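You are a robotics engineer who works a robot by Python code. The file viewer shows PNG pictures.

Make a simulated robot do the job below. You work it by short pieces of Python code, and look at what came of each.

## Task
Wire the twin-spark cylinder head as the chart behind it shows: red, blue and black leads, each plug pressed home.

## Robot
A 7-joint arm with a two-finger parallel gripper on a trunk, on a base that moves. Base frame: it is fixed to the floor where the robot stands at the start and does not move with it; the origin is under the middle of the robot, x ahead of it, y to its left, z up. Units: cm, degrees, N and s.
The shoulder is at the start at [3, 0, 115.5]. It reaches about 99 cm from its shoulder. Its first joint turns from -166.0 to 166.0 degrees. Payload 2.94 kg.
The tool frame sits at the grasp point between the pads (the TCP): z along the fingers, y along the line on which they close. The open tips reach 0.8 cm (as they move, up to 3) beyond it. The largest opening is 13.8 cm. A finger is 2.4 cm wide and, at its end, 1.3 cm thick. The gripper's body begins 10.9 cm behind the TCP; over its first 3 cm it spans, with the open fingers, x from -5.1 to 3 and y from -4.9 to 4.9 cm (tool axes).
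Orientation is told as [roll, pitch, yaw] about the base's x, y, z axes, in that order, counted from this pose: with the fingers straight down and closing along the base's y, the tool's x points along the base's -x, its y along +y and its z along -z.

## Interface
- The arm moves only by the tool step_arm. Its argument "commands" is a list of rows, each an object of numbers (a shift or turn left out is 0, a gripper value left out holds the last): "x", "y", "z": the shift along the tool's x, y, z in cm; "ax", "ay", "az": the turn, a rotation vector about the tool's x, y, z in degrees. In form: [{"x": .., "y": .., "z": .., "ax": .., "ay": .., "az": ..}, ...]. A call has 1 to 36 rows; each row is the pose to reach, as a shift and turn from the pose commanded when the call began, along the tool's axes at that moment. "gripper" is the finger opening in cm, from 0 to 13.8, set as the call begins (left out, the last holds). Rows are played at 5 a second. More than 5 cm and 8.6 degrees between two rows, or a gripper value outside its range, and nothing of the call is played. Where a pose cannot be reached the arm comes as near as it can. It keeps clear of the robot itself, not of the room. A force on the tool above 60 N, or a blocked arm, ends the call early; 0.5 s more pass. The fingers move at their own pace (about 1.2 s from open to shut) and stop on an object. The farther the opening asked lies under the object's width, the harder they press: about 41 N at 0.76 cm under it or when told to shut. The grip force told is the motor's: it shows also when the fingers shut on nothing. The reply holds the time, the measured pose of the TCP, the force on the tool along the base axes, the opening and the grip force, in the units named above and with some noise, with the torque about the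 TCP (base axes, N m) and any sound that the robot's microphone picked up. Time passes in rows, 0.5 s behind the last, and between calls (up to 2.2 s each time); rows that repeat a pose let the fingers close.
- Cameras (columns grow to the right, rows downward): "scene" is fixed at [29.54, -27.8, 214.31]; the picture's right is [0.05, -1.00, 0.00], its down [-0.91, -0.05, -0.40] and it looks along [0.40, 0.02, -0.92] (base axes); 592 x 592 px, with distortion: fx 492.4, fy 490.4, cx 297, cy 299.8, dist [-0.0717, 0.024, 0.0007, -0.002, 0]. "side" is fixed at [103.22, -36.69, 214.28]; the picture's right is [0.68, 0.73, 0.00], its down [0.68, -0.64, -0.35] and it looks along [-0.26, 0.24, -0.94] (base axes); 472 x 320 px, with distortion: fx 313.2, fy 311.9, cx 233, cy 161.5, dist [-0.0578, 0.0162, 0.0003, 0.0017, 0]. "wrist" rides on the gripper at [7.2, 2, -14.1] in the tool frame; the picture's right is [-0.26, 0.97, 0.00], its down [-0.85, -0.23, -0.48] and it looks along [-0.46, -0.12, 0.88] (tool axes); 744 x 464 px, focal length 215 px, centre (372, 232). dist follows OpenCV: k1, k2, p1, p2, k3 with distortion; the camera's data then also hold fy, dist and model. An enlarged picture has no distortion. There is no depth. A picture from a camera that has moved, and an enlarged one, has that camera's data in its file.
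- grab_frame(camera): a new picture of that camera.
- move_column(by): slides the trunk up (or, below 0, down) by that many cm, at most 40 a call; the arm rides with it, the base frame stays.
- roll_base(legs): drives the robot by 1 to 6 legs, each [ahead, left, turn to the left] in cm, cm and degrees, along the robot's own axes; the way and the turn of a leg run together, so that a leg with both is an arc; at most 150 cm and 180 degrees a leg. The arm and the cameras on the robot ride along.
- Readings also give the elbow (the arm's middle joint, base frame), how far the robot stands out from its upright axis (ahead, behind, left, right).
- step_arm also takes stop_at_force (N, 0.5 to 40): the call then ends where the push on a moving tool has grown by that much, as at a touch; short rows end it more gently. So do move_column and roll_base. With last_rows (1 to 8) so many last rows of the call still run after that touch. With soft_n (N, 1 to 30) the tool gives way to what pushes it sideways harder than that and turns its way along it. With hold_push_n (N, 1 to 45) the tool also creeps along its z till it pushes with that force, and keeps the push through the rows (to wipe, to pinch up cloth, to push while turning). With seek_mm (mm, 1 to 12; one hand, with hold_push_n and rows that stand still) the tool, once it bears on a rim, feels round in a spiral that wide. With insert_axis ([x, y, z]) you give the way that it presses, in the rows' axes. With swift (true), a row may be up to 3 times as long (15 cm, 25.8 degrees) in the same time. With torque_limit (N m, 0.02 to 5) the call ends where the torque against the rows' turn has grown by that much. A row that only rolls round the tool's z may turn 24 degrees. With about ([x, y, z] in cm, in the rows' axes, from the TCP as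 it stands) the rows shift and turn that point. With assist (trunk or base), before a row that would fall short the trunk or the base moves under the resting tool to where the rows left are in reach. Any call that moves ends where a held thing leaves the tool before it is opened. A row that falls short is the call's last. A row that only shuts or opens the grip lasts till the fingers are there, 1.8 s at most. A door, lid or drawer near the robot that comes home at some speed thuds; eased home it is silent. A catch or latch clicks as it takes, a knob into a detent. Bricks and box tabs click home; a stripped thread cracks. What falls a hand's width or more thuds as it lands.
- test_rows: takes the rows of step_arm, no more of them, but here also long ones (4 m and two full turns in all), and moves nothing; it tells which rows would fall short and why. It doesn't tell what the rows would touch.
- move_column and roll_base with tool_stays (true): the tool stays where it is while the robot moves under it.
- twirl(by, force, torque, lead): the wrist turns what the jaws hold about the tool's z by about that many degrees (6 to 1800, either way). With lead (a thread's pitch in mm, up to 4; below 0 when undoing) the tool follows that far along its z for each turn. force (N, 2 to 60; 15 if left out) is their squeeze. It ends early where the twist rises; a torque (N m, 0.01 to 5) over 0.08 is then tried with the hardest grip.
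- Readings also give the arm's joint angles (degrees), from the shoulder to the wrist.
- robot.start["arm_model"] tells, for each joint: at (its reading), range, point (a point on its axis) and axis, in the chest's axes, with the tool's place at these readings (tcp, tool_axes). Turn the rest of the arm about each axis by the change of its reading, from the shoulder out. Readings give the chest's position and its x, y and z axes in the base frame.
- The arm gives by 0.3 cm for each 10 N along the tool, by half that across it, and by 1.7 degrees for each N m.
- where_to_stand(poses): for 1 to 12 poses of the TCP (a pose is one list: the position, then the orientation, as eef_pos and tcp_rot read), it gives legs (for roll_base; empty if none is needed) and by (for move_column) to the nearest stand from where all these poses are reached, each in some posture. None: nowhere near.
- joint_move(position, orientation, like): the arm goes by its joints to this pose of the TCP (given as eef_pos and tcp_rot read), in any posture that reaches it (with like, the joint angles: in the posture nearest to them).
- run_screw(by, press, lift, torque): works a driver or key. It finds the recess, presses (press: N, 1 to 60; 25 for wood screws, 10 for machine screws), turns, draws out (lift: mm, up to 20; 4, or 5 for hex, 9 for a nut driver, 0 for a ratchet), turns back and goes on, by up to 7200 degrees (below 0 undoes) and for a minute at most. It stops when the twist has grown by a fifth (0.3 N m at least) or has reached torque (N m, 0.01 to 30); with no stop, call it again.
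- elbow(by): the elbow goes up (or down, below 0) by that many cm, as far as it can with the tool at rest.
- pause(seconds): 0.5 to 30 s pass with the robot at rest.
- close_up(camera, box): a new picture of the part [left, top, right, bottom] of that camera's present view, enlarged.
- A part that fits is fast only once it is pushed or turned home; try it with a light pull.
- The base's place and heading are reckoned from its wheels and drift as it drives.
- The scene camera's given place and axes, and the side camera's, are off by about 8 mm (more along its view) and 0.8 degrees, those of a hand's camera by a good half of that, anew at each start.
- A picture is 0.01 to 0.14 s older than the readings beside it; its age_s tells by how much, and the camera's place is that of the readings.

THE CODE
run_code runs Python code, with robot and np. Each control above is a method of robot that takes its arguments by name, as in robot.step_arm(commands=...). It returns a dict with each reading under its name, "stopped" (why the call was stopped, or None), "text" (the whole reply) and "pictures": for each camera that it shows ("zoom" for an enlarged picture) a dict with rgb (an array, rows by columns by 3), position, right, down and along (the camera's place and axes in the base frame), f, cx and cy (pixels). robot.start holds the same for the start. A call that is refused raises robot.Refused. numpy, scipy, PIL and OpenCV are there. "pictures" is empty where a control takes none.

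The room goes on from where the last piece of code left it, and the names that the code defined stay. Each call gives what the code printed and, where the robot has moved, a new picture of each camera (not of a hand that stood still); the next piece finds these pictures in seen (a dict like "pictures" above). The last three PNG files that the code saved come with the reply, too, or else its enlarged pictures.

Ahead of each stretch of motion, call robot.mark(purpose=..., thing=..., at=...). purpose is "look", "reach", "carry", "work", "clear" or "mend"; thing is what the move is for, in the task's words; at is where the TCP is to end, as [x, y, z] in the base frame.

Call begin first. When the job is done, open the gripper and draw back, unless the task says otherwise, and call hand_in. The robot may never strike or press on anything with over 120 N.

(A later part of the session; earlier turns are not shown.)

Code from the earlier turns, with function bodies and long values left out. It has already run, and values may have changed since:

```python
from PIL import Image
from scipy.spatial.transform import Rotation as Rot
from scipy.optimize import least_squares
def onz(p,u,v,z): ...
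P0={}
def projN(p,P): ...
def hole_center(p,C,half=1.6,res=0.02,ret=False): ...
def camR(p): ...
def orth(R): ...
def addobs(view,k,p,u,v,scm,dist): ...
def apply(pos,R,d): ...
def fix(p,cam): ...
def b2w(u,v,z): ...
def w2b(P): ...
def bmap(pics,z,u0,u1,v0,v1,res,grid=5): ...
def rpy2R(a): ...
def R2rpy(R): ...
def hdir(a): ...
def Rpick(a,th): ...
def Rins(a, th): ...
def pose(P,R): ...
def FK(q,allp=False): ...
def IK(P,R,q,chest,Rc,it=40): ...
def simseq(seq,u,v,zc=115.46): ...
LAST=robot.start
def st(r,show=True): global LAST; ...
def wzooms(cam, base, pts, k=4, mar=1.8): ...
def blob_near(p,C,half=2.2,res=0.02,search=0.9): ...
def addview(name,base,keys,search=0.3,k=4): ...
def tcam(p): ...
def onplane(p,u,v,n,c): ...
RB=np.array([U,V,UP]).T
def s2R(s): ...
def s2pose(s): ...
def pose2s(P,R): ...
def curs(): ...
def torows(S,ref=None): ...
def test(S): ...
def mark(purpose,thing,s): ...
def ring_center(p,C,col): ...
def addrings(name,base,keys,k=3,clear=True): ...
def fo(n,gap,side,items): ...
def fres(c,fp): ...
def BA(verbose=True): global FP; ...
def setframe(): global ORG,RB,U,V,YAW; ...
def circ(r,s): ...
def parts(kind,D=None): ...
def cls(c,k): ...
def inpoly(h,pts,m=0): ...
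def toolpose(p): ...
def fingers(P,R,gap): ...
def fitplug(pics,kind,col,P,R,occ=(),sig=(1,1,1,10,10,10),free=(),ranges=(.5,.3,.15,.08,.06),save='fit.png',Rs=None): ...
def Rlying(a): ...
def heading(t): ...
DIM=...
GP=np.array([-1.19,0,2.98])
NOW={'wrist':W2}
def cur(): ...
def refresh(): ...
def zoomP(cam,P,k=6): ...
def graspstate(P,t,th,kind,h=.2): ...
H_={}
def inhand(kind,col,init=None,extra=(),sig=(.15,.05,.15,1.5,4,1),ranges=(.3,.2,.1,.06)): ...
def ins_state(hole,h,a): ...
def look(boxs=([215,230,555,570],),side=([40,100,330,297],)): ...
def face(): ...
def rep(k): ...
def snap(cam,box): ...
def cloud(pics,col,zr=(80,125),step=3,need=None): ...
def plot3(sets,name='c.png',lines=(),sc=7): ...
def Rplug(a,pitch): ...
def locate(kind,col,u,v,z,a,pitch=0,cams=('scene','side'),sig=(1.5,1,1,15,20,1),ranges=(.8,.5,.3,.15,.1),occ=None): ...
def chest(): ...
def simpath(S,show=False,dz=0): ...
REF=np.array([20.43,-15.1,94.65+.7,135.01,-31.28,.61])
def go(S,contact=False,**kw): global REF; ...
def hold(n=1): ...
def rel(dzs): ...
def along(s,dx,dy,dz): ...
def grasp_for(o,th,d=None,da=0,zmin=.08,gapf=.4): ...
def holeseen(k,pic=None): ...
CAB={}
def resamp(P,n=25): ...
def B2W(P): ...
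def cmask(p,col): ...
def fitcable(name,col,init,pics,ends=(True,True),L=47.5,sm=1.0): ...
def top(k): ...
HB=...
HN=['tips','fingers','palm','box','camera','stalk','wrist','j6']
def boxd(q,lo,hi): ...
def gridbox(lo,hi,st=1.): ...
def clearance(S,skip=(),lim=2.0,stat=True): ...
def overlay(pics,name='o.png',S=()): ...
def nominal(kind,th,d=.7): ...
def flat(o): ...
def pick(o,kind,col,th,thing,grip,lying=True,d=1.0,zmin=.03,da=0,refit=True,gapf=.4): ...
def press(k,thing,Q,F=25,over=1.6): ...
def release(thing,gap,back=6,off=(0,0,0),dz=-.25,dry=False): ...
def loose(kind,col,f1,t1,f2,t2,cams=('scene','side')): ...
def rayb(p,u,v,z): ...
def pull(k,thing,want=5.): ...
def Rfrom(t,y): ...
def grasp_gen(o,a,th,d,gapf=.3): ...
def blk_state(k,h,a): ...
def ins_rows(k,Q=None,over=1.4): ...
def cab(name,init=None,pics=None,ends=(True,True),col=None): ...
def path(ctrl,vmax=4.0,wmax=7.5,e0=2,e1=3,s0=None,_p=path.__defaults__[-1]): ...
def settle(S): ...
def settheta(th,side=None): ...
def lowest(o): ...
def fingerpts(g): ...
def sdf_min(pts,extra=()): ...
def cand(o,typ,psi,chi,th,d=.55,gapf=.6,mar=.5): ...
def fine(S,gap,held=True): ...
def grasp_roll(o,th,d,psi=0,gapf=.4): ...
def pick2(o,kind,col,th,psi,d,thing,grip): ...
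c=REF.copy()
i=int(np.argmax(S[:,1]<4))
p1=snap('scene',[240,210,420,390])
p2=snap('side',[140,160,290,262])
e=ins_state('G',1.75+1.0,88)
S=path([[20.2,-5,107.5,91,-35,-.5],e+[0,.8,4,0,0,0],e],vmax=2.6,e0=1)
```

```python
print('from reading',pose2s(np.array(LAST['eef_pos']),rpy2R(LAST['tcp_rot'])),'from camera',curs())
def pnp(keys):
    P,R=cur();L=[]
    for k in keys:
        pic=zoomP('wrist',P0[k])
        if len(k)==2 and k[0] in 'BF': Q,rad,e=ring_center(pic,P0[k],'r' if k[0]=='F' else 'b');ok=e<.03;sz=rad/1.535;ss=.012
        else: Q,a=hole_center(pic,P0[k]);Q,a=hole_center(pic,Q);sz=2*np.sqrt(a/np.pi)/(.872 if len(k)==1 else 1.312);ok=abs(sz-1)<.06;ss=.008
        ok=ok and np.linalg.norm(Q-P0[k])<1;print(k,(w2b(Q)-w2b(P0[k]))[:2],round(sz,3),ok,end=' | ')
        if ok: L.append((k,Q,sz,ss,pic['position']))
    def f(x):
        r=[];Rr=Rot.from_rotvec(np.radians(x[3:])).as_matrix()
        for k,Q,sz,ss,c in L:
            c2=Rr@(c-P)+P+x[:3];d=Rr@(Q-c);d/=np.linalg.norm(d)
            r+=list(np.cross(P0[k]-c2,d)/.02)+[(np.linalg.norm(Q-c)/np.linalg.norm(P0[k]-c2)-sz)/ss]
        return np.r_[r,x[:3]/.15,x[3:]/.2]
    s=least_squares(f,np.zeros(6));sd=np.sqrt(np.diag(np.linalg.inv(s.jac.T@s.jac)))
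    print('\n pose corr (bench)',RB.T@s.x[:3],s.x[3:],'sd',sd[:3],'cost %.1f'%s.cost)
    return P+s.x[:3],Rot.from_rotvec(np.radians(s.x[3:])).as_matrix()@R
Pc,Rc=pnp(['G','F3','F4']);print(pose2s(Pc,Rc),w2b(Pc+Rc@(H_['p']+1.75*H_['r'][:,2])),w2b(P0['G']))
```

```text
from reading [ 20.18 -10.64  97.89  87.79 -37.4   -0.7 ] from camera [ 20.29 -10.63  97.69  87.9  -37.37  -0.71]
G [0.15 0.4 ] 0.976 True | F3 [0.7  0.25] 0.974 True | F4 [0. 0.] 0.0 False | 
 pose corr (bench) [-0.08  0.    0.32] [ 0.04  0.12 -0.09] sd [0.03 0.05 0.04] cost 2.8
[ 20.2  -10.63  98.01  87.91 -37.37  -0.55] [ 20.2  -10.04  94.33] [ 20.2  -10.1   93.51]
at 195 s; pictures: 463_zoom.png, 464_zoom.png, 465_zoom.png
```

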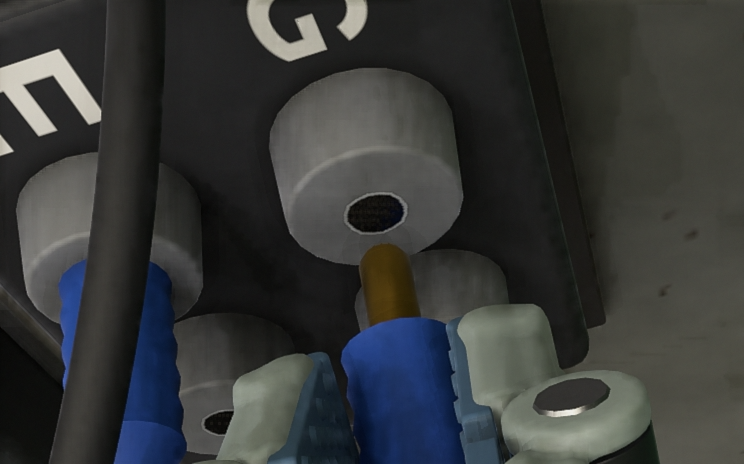

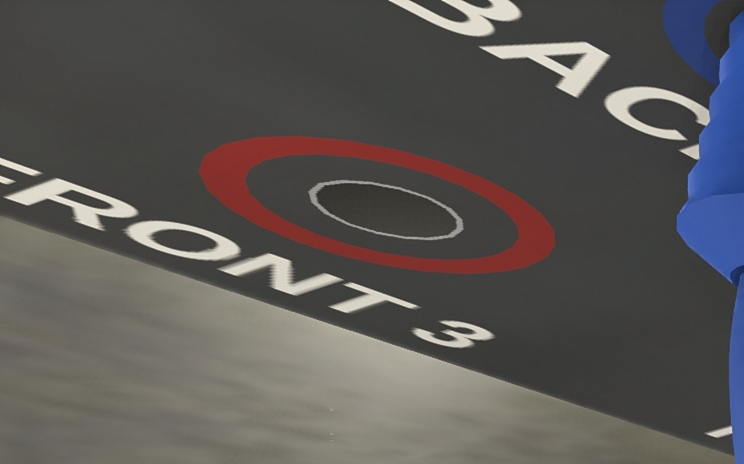

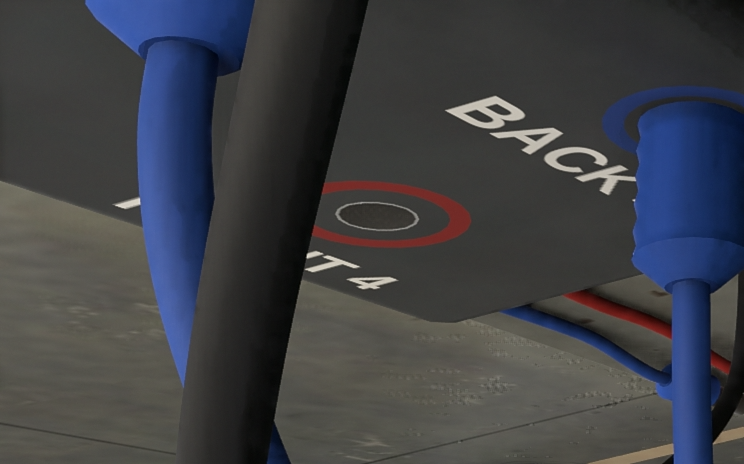

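```python
def ins_rows(k,Q=None,over=1.4):
    c=REF;P,R=s2pose(REF)
    Lp=DIM[H_['kind']]['Lp'];h0=(P+R@H_['p'])[2]-P0[k][2]
    a=c[3];e=ins_state(k,0,a);e=ins_state(k,0,a+(a-e[3]))
    hs=[(h0+Lp+.3)/2,Lp+.3]+list(np.linspace(Lp,-over,int(np.ceil((Lp+over)/.45))+1))
    S=np.array([e+[0,0,h,0,0,0] for h in hs]);S[0,[0,1,3,4,5]]=(.2*c+.8*S[0])[[0,1,3,4,5]]
    return S
def pull(k,thing,want=5.):
    fz=LAST['wrist_force'][2];z0=face()[2];d=(fz+want)/(15. if fz>10 else 20.)
    S=rel([d*.6,d,d,d]);mark('work',thing,S[-1]);r=go(S,contact=True);rep(k)
    mf=r.get('mean force',r['wrist_force'])[2]
    ok=mf<-2.2 and face()[2]-z0<.25 and face()[2]-P0[k][2]<.3
    print('   HOLDS' if ok else '   CHECK!',round(face()[2]-z0,2));return ok
REF=pose2s(Pc,Rc)
if press('G','blue lead plug into G',None,over=1.9) and face()[2]-P0['G'][2]<.3:
    pull('G','blue lead plug in G')
p1=snap('scene',[240,210,420,390]);p2=snap('side',[140,160,290,262])
Image.fromarray(p1['rgb']).save('a.png');Image.fromarray(p2['rgb']).save('b.png')
```

```text
t 197.6 stop stopped in row 12: the force on the tool changed by as much as was asked; the commanded pose now lies on the row's line, as far along as the tool got | bench [20.32 -7.79 96.99] rot [0.7, -39.0, -106.5] F [-1.1, 3.0, 4.5] T [-0.11, 0.08, -0.07] gap 1.78 40.7 q [-28.8, 79.5, -69.8, 45.8, 29.2, 76.9, 85.4]
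   > joints allow a turn about the tool's z of: [90.0, -280.0]
   > heard: snap
   > stopped in row 12: the force on the tool changed by as much as was asked; the commanded pose now lies on the row's line, as far along as the tool got
   now [ 19.98 -10.66  95.5   87.51 -39.01  -0.66] err [-0.23  0.    1.96 -0.4  -1.14 -0.06]
   face rel hole [-0.22 -0.04  0.05] force bench [-1.78  2.65  4.5 ]
t 198.5 stop None | bench [20.33 -7.83 96.96] rot [0.5, -38.3, -106.1] F [-0.7, 1.9, -4.5] T [0.1, -0.03, -0.02] gap 1.78 40.8 q [-28.4, 79.2, -69.5, 45.8, 29.5, 77.1, 85.0]
   > mean force: [-0.56, 1.82, -4.05]
   > joints allow a turn about the tool's z of: [90.0, -280.0]
   now [ 20.27 -10.69  95.38  87.59 -38.3   -0.51] err [ 0.3  -0.04 -0.6   0.08  0.71  0.14]
   face rel hole [ 0.07 -0.05 -0.06] force bench [-1.13  1.68 -4.5 ]
   HOLDS -0.11
at 199 s; pictures: scene, wrist, side, a.png, b.png
```

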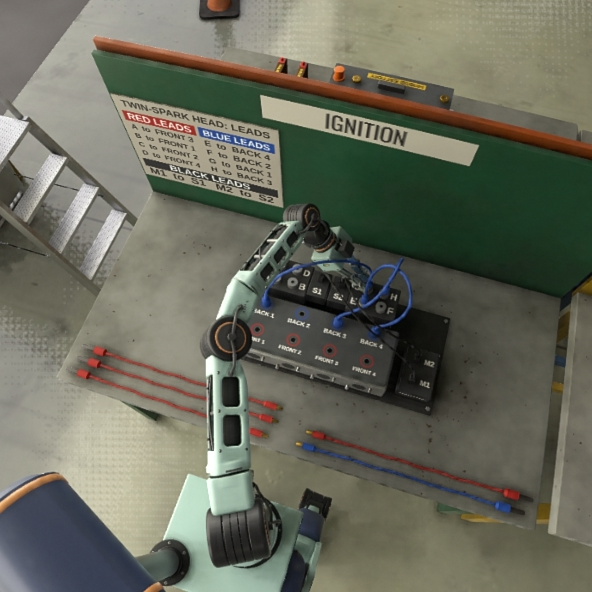

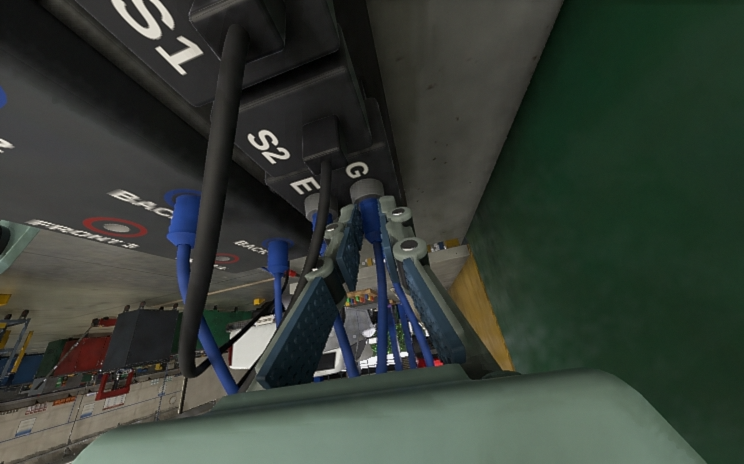

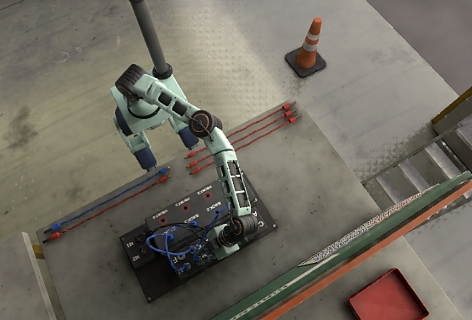

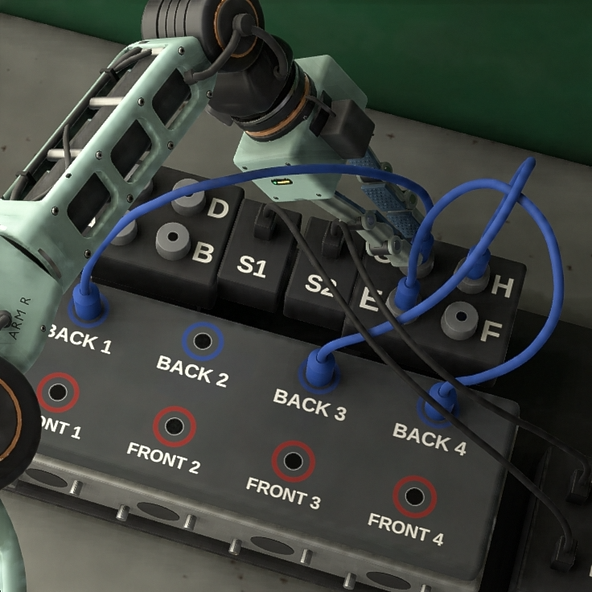

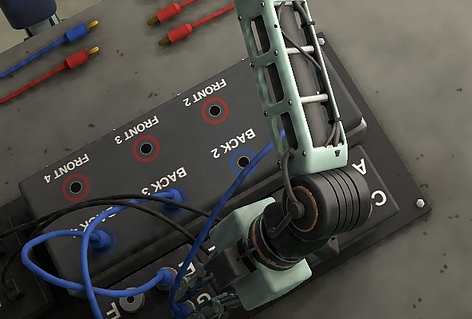

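```python
release('blue lead plug in G',2.5,back=10,off=(0,-.5,.5))
p1=snap('scene',[240,210,420,390]);p2=snap('side',[130,170,280,272]);pw=fix(NOW['wrist'],'wrist')
cab('GB1',[top('B1'),(8,14.5,103),(9.5,9,111),(13,1,113),(17,-7,109),(19.8,-9.8,102),top('G')],[p1,p2,pw])
overlay([p1,p2])
```

```text
clearance: {'EB4/tips': (1.3, 0), 'EB4/fingers': (1.7, 0), 'K2/fingers': (-1.3, 1), 'K1/fingers': (1.6, 0), 'K2/tips': (-0.6, 3)}
t 200.5 stop None | bench [ 20.43  -2.15 105.29] rot [0.7, -38.2, -106.3] F [-0.6, 0.4, -0.2] T [0.02, 0.02, -0.02] gap 2.52 0.1 q [-27.8, 74.7, -69.9, 33.6, 26.8, 90.3, 87.9]
   > joints allow a turn about the tool's z of: [90.0, -270.0]
   now [ 20.31  -4.92 103.58  87.68 -38.29  -0.62] err [ 0.17 -0.06 -0.42  0.17  0.73  0.03]
GB1 [[7.8, 15.0, 96.1], [8.6, 14.1, 101.9], [10.1, 11.4, 107.0], [11.6, 7.2, 111.0], [13.7, 2.0, 112.7], [16.3, -3.2, 111.6], [18.4, -7.6, 108.2], [19.7, -10.0, 103.0], [20.2, -10.1, 97.1]]
at 201 s; pictures: scene, wrist, side, o.png
```

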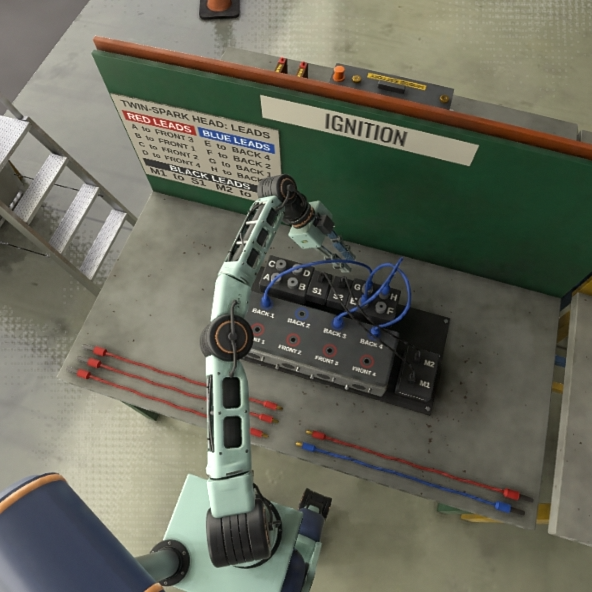

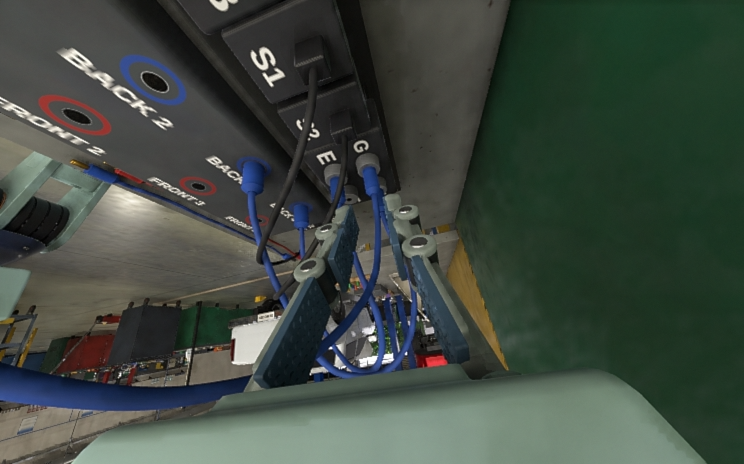

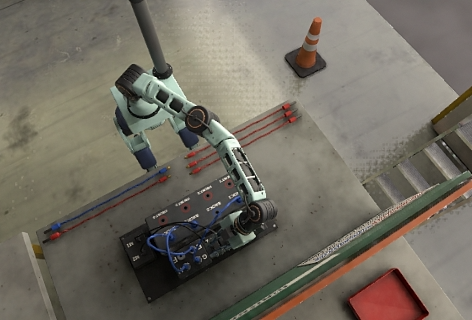

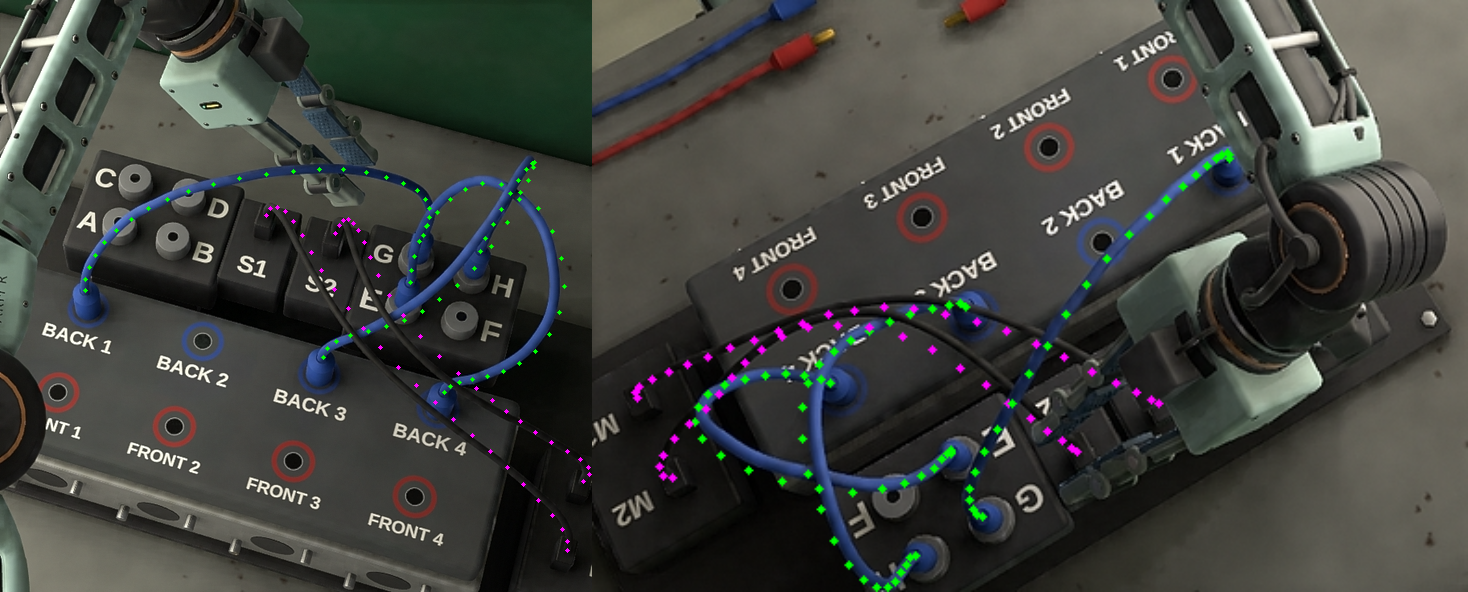

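```python
for k in('HB3','EB4','K1','K2'): cab(k,pics=[p1,p2,pw] if 0 else [p1,p2])
o1=locate('pin','b',-23.6,-4.9,80.88,90,0,sig=(.1,.5,.5,3,1,1),ranges=(.3,.15,.1))
g=grasp_for(flat(o1),52,zmin=.03);hv=g+[0,0,4.5,0,0,0]
S=path([[21,-1,111,92,-33,0],[19,3,122,125,-25,0],[-3,4,123,125,0,0],[-22,-5,103,96,40,0],hv+[0,0,6,0,0,0],hv],e0=1);print(len(S));clearance(S);simpath(S)
print(robot.test_rows(commands=torows(np.vstack([S,g]),s2pose(REF)))['text'])
```

```text
HB3 [[20.3, -14.9, 97.1], [21.2, -15.3, 102.9], [21.9, -15.9, 108.8], [19.4, -15.8, 114.0], [14.0, -14.7, 115.5], [9.9, -12.5, 112.0], [8.4, -9.8, 106.9], [7.8, -6.9, 101.8], [7.9, -5.1, 96.1]]
EB4 [[15.8, -10.2, 97.2], [16.8, -10.0, 103.0], [17.9, -10.9, 108.8], [17.3, -13.9, 113.8], [13.7, -17.9, 115.7], [9.3, -20.0, 112.6], [7.2, -18.8, 107.3], [7.2, -16.5, 101.8], [7.8, -15.0, 96.1]]
K1 [[19.5, 2.9, 94.8], [17.6, 1.2, 100.0], [13.2, -1.8, 102.6], [8.8, -5.6, 103.4], [5.7, -10.5, 102.4], [4.2, -15.5, 99.7], [3.4, -20.2, 96.3], [1.2, -25.1, 93.7], [0.5, -27.9, 88.8]]
K2 [[19.4, -3.1, 94.9], [18.1, -3.8, 100.5], [14.0, -5.4, 104.5], [9.1, -8.2, 106.4], [5.8, -13.0, 105.8], [5.1, -17.9, 102.6], [5.1, -22.5, 98.8], [6.0, -26.5, 94.5], [6.5, -28.0, 88.9]]
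fit pin n 267 med px 0.40 dx [-0.05 -0.15  0.01 -0.2  -0.87 -0.18] sd [0.02 0.   0.01 0.13 0.49 1.02] {}
face [-23.75  -4.89  80.83] heading 89.8 pitch 0.9 tip [-23.74  -3.14  80.8 ]
grasp depth 0.78
24
  clearance: {'GB1/fingers': (1.4, 1), 'GB1/tips': (1.6, 2)}
  ik end [ 13.  59. -44. 124.  59.  85. -18.] worst err 0.0 min margin 19 elbow [-16. -10. 132.]
every row is in reach
at 201 s; pictures: scene, wrist, side, fit.png
```

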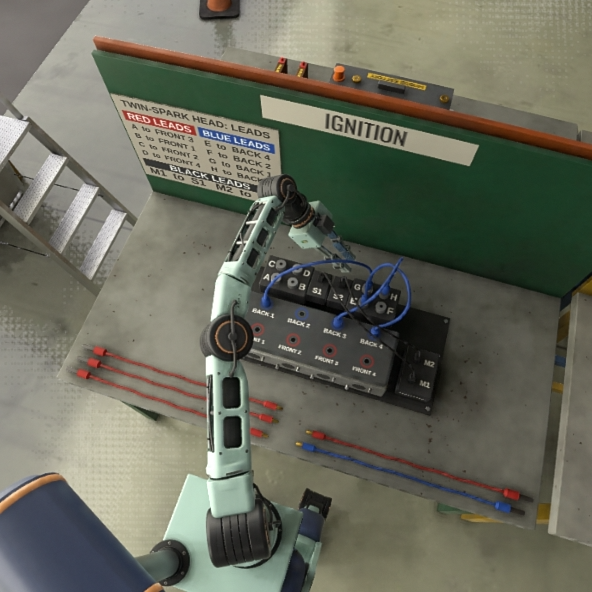

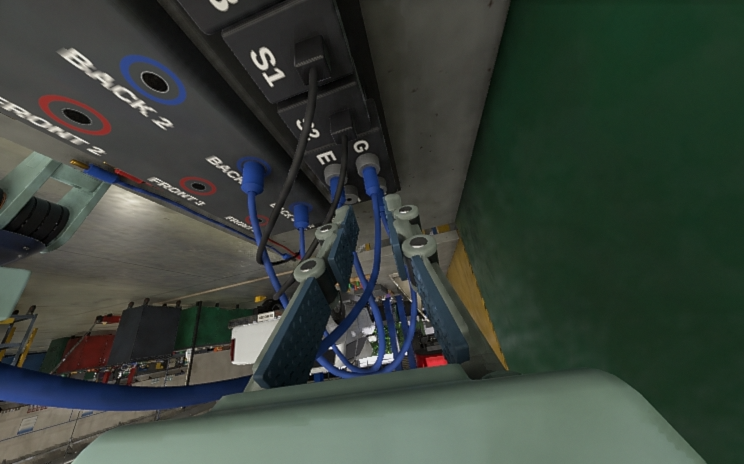

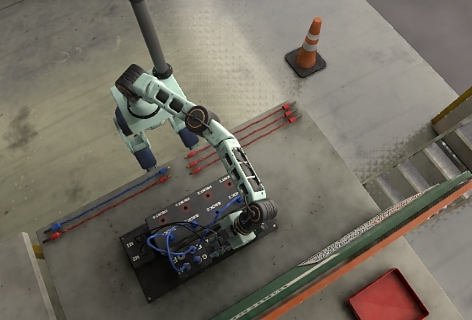

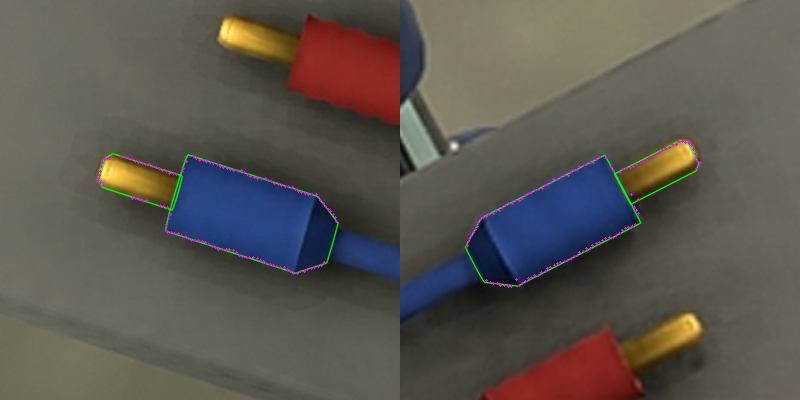

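```python
mark('reach','blue lead',hv);go(settle(S),gripper=2.45)
o=pick(o1,'pin','b',52,'blue lead',.5)
e=ins_state('F',1.75+1.0,260);c=REF.copy()
S=path([c+[0,0,11,0,-3,0],[-18,-13,103,115,25,0],[-5,-30,107,185,-12,0],[12,-33,104,240,-34,0],e+[-1,-7,1.5,-3,0,0],e],vmax=3.6);print(len(S));clearance(S);simpath(S)
print(robot.test_rows(commands=torows(S,s2pose(REF)))['text']);print(S[::3])
```

```text
t 205.7 stop None | bench [-23.66  -8.16  87.45] rot [0.0, 52.2, -104.2] F [0.1, -0.2, 1.1] T [0.02, 0.01, 0.02] gap 2.52 0.0 q [13.5, 59.3, -43.9, 124.0, 59.2, 85.4, -17.6]
   > joints allow a turn about the tool's z of: [200.0, -270.0]
   now [-23.7   -6.78  84.66  89.71  52.09  -0.07] err [ 0.05 -0.01  0.11 -0.08  0.09 -0.07]
fit pin n 109 med px 0.85 dx [ 0.22  0.09 -0.3   0.3   0.12 -0.36] sd [0.04 0.01 0.02 0.09 0.31 0.9 ] {}
face [-23.66  -5.19  81.06] heading 90.1 pitch 0.8 tip [-23.66  -3.44  81.03]
grasp depth 1.00
t 207.2 stop None | bench [-23.73  -8.67  82.75] rot [0.0, 52.0, -103.8] F [-0.1, 0.4, 0.4] T [-0.01, -0.05, 0.01] gap 2.52 0.1 q [15.9, 66.0, -40.2, 120.2, 62.9, 83.4, -19.8]
   > joints allow a turn about the tool's z of: [200.0, -260.0]
   now [-23.7   -7.08  79.95  90.2   51.95  -0.12] err [-0.04 -0.01 -0.1   0.11 -0.05 -0.12]
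t 208.1 stop None | bench [-23.73  -8.65  82.75] rot [0.0, 52.0, -103.8] F [-0.3, 0.0, 0.0] T [-0.02, -0.02, 0.01] gap 1.74 40.7 q [15.8, 66.0, -40.2, 120.2, 62.9, 83.3, -19.8]
   > mean force: [0.17, 0.02, -0.15]
   > joints allow a turn about the tool's z of: [200.0, -260.0]
   now [-23.71  -7.05  79.95  90.19  51.94  -0.12] err [-0.05  0.01 -0.11  0.1  -0.06 -0.12]
fit pin n 56 med px 0.33 dx [-0.02 -0.04  0.2  -0.33  0.05 -0.2 ] sd [0.01 0.01 0.04 0.78 0.42 0.98] {}
in hand [0.81 0.01 3.96] tip [1.89 0.02 5.34] theta 51.9 side 0.1 | world face [-23.7   -5.05  80.92] tip [-23.7   -3.3   80.92]
33
  clearance: {'HB3/tips': (1.5, 32), 'EB4/palm': (1.4, 32), 'HB3/fingers': (1.6, 32)}
  ik end [  23.   64.  -19.   44.   51.   92. -121.] worst err 0.0 min margin 20 elbow [-16. -14. 128.]
every row is in reach
[[-23.65  -7.07  81.22  90.14  51.64   0.  ]
 [-22.61  -8.19  90.31  94.82  45.46   0.  ]
 [-19.28 -11.94  98.2  110.46  32.01   0.  ]
 [-15.64 -16.3  102.13 128.55  19.53   0.  ]
 [-11.9  -20.73 104.33 147.49   8.37   0.  ]
 [ -7.87 -24.87 105.49 166.93  -1.9    0.  ]
 [ -3.3  -28.31 105.85 186.72 -11.47   0.  ]
 [  2.   -30.52 105.49 206.82 -20.38   0.  ]
 [  7.75 -30.52 104.24 227.25 -28.52   0.02]
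 [ 13.09 -25.41 101.55 247.94 -35.5    0.1 ]
 [ 15.58 -16.5   98.84 258.75 -38.02   0.17]]
at 208 s; pictures: scene, wrist, side, fit.png
```

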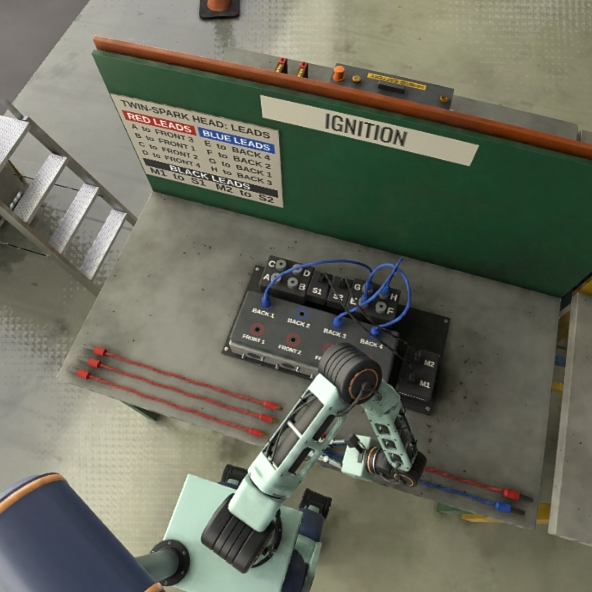

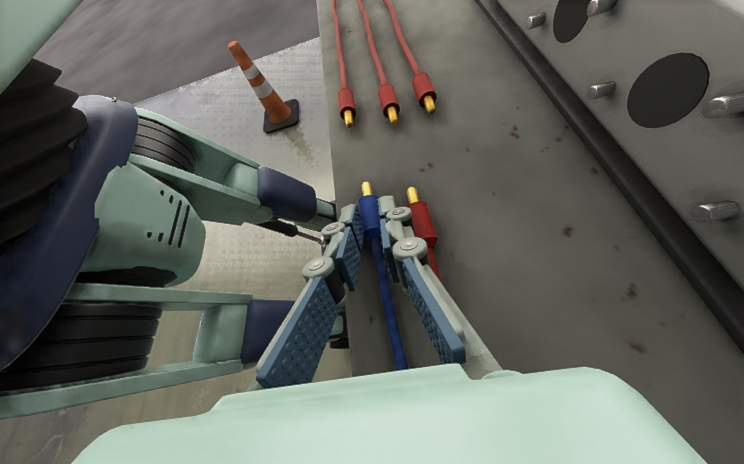

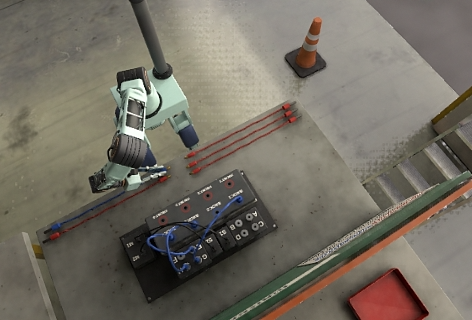

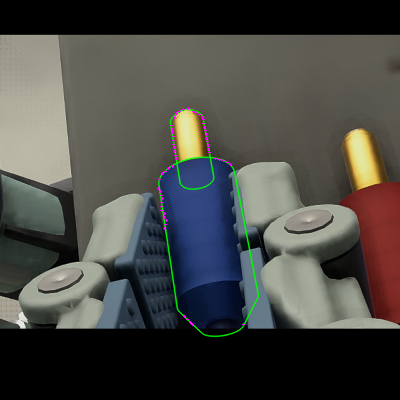

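```python
mark('carry','blue lead to F',e);go(S[:28])
o=inhand('pin','b')
p1=snap('scene',[340,250,550,460]);p2=snap('side',[40,170,240,305])
Image.fromarray(p1['rgb']).save('a.png');Image.fromarray(p2['rgb']).save('b.png')
```

```text
t 214.2 stop None | bench [ 11.96 -27.86 103.4 ] rot [0.0, -35.5, 53.8] F [-0.7, -0.1, 0.1] T [0.04, -0.02, -0.05] gap 1.74 40.6 q [31.5, 61.7, -21.0, 43.0, 51.0, 93.1, -116.4]
   > joints allow a turn about the tool's z of: [290.0, -60.0]
   now [ 13.03 -25.5  101.6  247.79 -35.61   0.21] err [-0.06 -0.08  0.05 -0.15 -0.1   0.11]
fit pin n 48 med px 0.53 dx [ 0.03  0.01 -0.05 -0.38  1.    0.23] sd [0.03 0.01 0.09 0.73 0.34 0.92] {}
in hand [0.83 0.02 3.91] tip [1.94 0.04 5.27] theta 50.9 side 0.6 | world face [ 12.6  -26.51  99.67] tip [ 12.55 -26.6   97.92]
at 215 s; pictures: scene, wrist, side, fit.png, a.png, b.png
```

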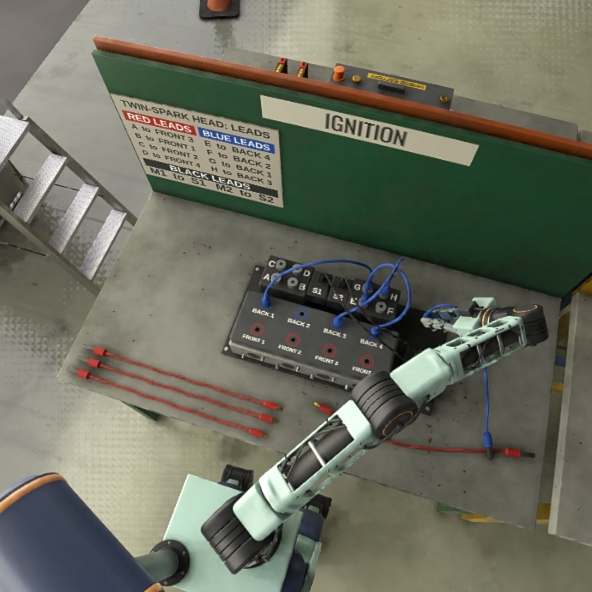

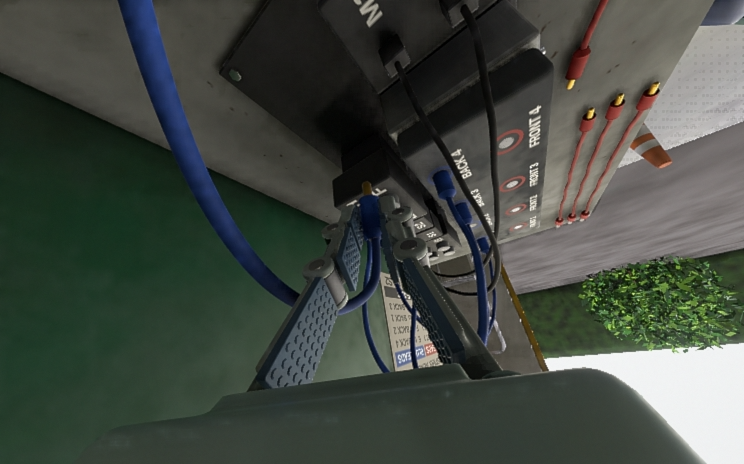

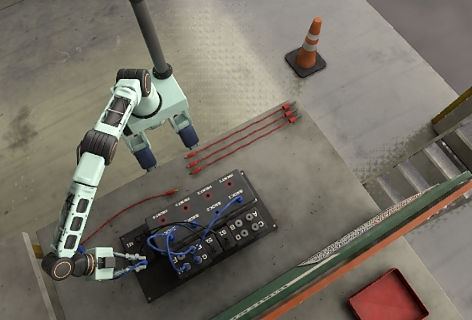

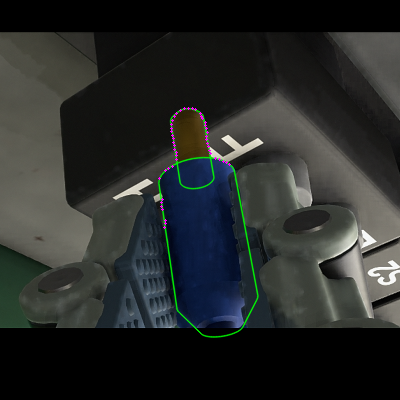

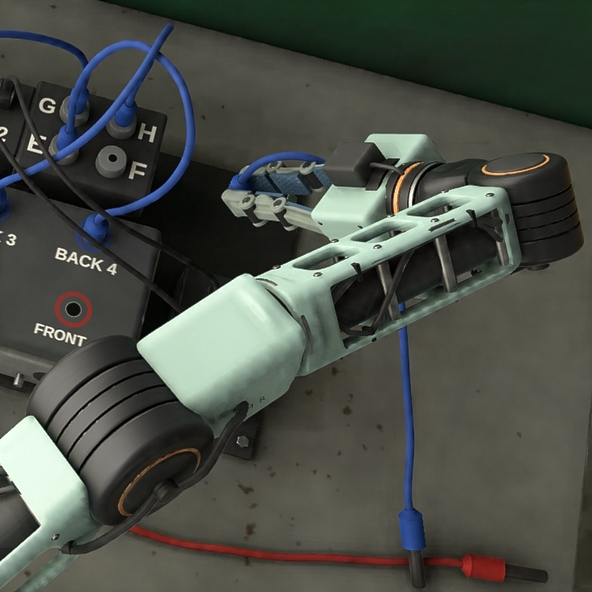

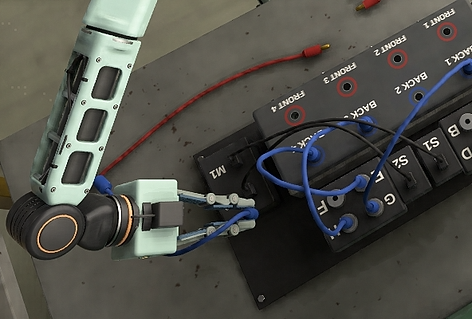

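```python
H_['p']=np.array([.82,.015,3.94]);settheta(51.6,.3)
e=ins_state('F',1.75+1.0,260)
S=path([e+[-.8,-5,1.3,-3,0,0],e],vmax=2.4,e0=1);clearance(S);go(settle(S))
o=inhand('pin','b')
Pc,Rc=pnp(['F','F4','F3']);print(pose2s(Pc,Rc),'tip',w2b(Pc+Rc@(H_['p']+1.75*H_['r'][:,2])),w2b(P0['F']))
Image.fromarray(H_['pic']['rgb']).save('a.png')
```

```text
clearance: {'EB4/palm': (1.4, 7), 'HB3/tips': (1.5, 7), 'HB3/fingers': (1.6, 7)}
t 216.7 stop None | bench [ 15.61 -16.33  99.75] rot [-0.2, -38.3, 66.6] F [-0.3, 0.8, -0.8] T [0.01, 0.01, 0.0] gap 1.74 41.3 q [22.4, 64.5, -18.5, 44.5, 51.3, 91.8, -120.9]
   > joints allow a turn about the tool's z of: [290.0, -50.0]
   now [ 16.15 -13.72  98.14 260.53 -38.41   0.19] err [ 0.17  0.21 -0.12  0.29 -0.02 -0.2 ]
fit pin n 50 med px 0.62 dx [ 0.03  0.04 -0.08 -0.24  0.25  0.08] sd [0.02 0.01 0.08 0.7  0.33 0.89] {}
in hand [0.85 0.06 3.86] tip [1.95 0.08 5.22] theta 51.3 side 0.5 | world face [ 15.92 -14.75  96.18] tip [ 15.9  -14.76  94.43]
F [ 0.28 -0.  ] 4.167 False | F4 [ 0.18 -0.02] 1.002 True | F3 [ 0.14 -0.02] 1.005 True | 
 pose corr (bench) [-0.14 -0.03  0.02] [-0.04  0.05 -0.07] sd [0.05 0.07 0.08] cost 0.9
[ 16.01 -13.75  98.15 260.44 -38.36   0.14] tip [ 15.76 -14.79  94.45] [ 15.8  -14.9   93.51]
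at 217 s; pictures: scene, wrist, side, fit.png, a.png
```

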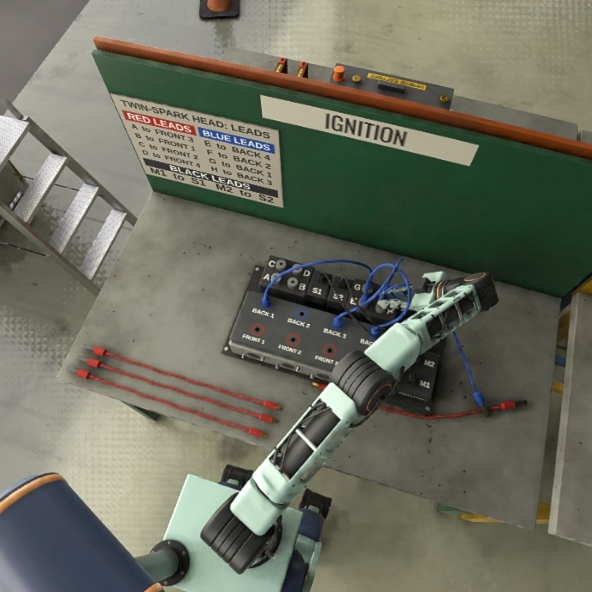

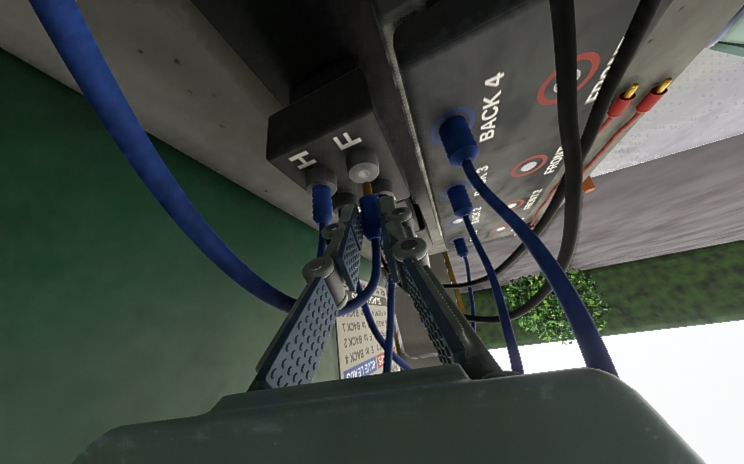

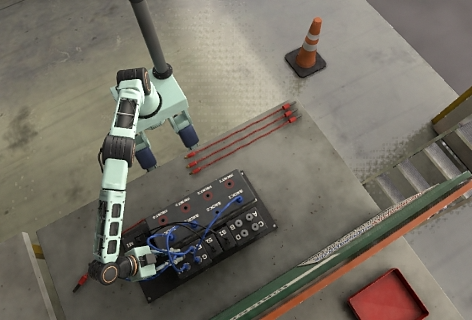

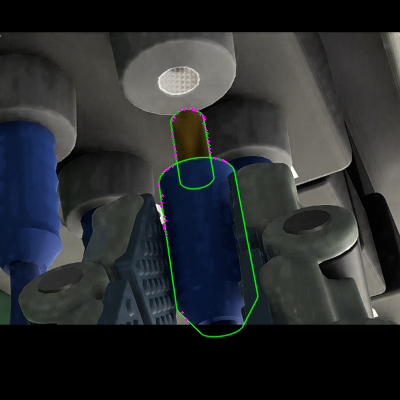

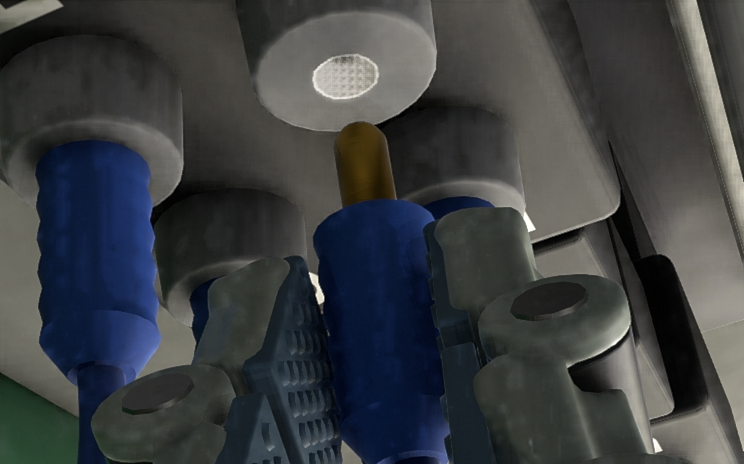

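```python
import inspect
print(w2b(onz(H_['pic'],345.5,76.5,P0['F'][2])), w2b(P0['F']))
print(REF,curs(),pose2s(Pc,Rc))
from PIL import Image
Image.fromarray(H_['pic']['rgb']).save('a.png')
```

```text
[ 15.89 -14.91  93.51] [ 15.8  -14.9   93.51]
[ 16.15 -13.72  98.14 260.53 -38.41   0.19] [ 16.15 -13.72  98.14 260.53 -38.41   0.19] [ 16.01 -13.75  98.15 260.44 -38.36   0.14]
at 217 s; pictures: a.png
```

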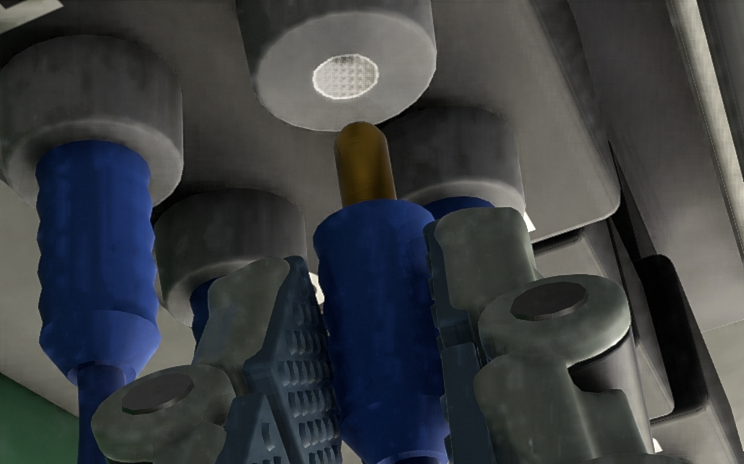

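```python
H_['p']=np.array([.83,.03,3.91]);settheta(51.5,.3)
REF=pose2s(Pc,Rc);REF[0]=16.04
ok=press('F','blue lead plug into F',None,over=1.9);print(ok)
if ok: ok2=pull('F','blue lead plug in F')
```

```text
t 220.0 stop stopped in row 12: the force on the tool changed by as much as was asked; the commanded pose now lies on the row's line, as far along as the tool got | bench [ 15.4  -16.76  97.16] rot [-0.9, -38.8, 67.1] F [0.0, 2.0, 3.8] T [0.14, -0.07, -0.03] gap 1.74 40.9 q [23.3, 66.2, -17.1, 45.5, 51.2, 89.5, -123.2]
   > joints allow a turn about the tool's z of: [300.0, -50.0]
   > heard: snap
   > stopped in row 12: the force on the tool changed by as much as was asked; the commanded pose now lies on the row's line, as far along as the tool got
   now [ 15.95 -14.02  95.52 260.91 -38.94   0.96] err [-0.05 -0.1   1.92  0.47 -0.44  0.58]
   face rel hole [-0.03 -0.09  0.02] force bench [-0.48  1.94  3.8 ]
True
t 220.9 stop None | bench [ 15.45 -16.54  97.01] rot [-0.7, -38.1, 66.8] F [0.4, -0.9, -4.4] T [-0.11, -0.06, -0.04] gap 1.74 41.0 q [22.8, 65.5, -17.4, 46.5, 50.7, 88.9, -123.1]
   > mean force: [0.07, -1.69, -4.08]
   > joints allow a turn about the tool's z of: [300.0, -50.0]
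   now [ 16.   -14.14  95.47 260.7  -38.14   0.79] err [ 0.05 -0.13 -0.48 -0.21  0.8  -0.17]
   face rel hole [ 0.01 -0.24 -0.01] force bench [ 0.6  -0.78 -4.4 ]
   HOLDS -0.03
at 221 s; pictures: scene, wrist, side
```

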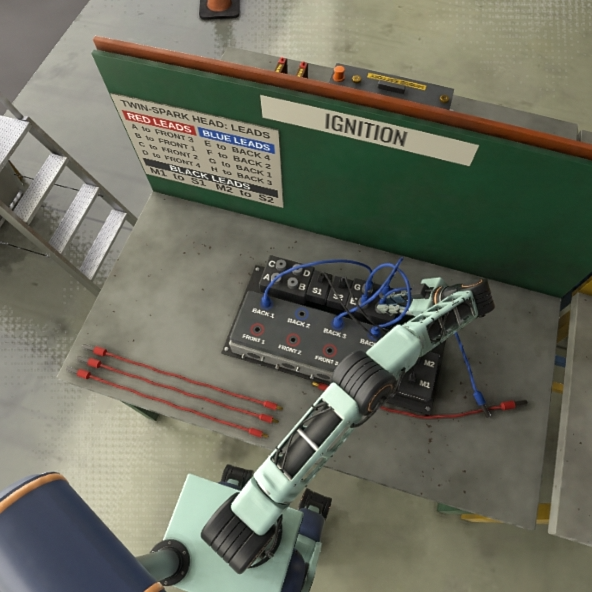

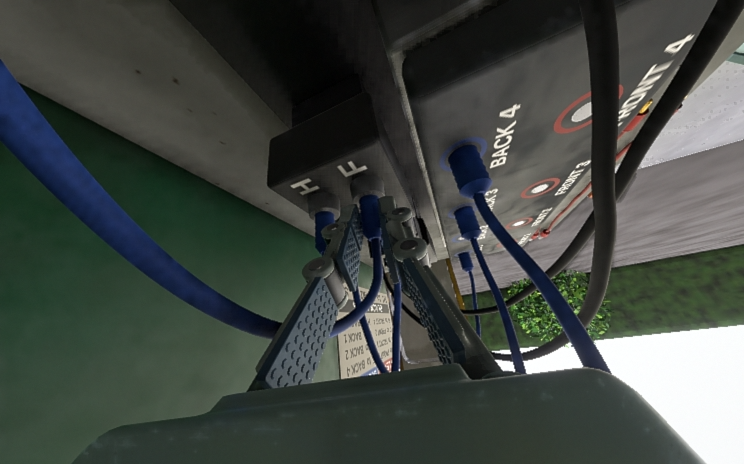

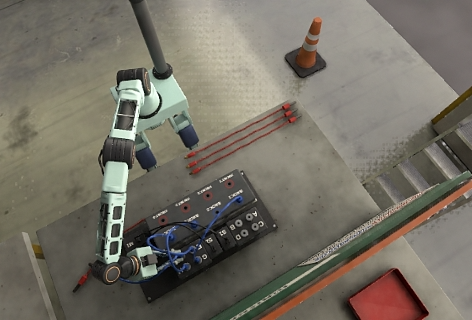

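```python
p1=snap('scene',[330,230,560,460]);p2=snap('side',[60,190,260,320])
Image.fromarray(p1['rgb']).save('a.png');Image.fromarray(p2['rgb']).save('b.png')
P,R=cur();print(w2b(P),RB.T@R)
release('blue lead plug in F',2.7,back=8,off=(0,0,0),dry=True)
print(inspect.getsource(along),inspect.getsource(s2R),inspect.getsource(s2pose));print(GP,HN,HB)
for k in CAB: print(k,np.round(CAB[k][0],1).tolist())
```

```text
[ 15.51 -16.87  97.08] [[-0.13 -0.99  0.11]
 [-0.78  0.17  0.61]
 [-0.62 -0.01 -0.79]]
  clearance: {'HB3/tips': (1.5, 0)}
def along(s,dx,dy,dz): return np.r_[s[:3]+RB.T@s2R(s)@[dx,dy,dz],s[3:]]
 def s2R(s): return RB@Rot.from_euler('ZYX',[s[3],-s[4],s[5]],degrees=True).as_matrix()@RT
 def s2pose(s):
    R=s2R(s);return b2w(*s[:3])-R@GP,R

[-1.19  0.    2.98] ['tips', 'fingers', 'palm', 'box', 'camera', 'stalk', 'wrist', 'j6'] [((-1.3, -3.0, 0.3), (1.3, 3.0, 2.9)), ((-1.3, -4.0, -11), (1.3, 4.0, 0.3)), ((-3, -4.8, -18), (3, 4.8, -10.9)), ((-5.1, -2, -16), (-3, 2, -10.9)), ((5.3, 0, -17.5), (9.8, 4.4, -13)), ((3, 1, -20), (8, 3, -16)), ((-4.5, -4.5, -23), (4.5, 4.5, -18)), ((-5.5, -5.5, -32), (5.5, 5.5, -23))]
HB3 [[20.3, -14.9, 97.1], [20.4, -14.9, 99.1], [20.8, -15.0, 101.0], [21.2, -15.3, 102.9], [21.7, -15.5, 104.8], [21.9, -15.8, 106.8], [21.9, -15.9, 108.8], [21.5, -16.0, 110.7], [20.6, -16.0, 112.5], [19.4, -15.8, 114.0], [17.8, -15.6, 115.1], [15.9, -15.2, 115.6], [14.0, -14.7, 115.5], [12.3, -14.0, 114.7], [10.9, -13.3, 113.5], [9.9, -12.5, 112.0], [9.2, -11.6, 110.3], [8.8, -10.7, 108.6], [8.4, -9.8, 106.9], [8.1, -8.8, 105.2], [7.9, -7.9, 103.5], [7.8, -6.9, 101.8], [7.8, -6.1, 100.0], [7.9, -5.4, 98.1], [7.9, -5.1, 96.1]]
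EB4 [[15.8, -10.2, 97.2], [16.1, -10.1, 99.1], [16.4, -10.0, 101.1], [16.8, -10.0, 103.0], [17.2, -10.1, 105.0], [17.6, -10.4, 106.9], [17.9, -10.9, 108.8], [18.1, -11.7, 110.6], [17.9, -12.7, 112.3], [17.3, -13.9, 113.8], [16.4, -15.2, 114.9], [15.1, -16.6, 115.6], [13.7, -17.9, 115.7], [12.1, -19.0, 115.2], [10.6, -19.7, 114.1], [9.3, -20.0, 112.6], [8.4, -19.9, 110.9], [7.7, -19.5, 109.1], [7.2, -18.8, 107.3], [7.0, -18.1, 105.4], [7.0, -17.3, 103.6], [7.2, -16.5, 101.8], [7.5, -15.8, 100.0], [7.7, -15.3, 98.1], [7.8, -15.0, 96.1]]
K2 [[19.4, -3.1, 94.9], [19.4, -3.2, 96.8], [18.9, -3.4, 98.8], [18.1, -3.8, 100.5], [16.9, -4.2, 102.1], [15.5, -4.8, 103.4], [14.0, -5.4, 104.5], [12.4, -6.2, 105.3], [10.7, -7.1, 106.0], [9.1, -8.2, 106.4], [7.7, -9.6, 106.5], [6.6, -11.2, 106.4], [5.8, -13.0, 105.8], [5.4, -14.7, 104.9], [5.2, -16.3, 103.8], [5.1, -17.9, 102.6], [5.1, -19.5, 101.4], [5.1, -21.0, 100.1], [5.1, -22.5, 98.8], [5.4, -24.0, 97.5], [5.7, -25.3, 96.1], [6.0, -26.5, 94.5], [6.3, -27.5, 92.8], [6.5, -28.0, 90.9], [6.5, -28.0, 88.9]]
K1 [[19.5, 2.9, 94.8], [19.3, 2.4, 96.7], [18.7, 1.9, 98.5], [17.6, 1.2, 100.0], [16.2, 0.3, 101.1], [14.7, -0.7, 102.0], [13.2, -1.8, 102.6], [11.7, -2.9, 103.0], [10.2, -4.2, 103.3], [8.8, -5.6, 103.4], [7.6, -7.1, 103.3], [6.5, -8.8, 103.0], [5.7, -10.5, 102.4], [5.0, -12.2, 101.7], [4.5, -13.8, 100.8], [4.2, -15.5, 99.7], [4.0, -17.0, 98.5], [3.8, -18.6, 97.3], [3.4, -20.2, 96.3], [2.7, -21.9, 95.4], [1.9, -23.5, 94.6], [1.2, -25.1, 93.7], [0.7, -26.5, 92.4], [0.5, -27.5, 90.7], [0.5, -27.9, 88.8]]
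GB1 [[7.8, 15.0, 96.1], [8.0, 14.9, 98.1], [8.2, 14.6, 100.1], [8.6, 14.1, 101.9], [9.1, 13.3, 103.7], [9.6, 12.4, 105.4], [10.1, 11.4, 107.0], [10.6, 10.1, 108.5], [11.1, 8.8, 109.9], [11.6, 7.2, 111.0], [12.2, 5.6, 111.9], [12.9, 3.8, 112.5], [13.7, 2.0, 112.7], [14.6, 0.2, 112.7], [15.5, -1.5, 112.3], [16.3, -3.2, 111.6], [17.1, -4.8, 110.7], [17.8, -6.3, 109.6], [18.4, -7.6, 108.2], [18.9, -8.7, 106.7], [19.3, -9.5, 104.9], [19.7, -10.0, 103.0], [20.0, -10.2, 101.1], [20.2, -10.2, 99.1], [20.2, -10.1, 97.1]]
at 221 s; pictures: a.png, b.png
```

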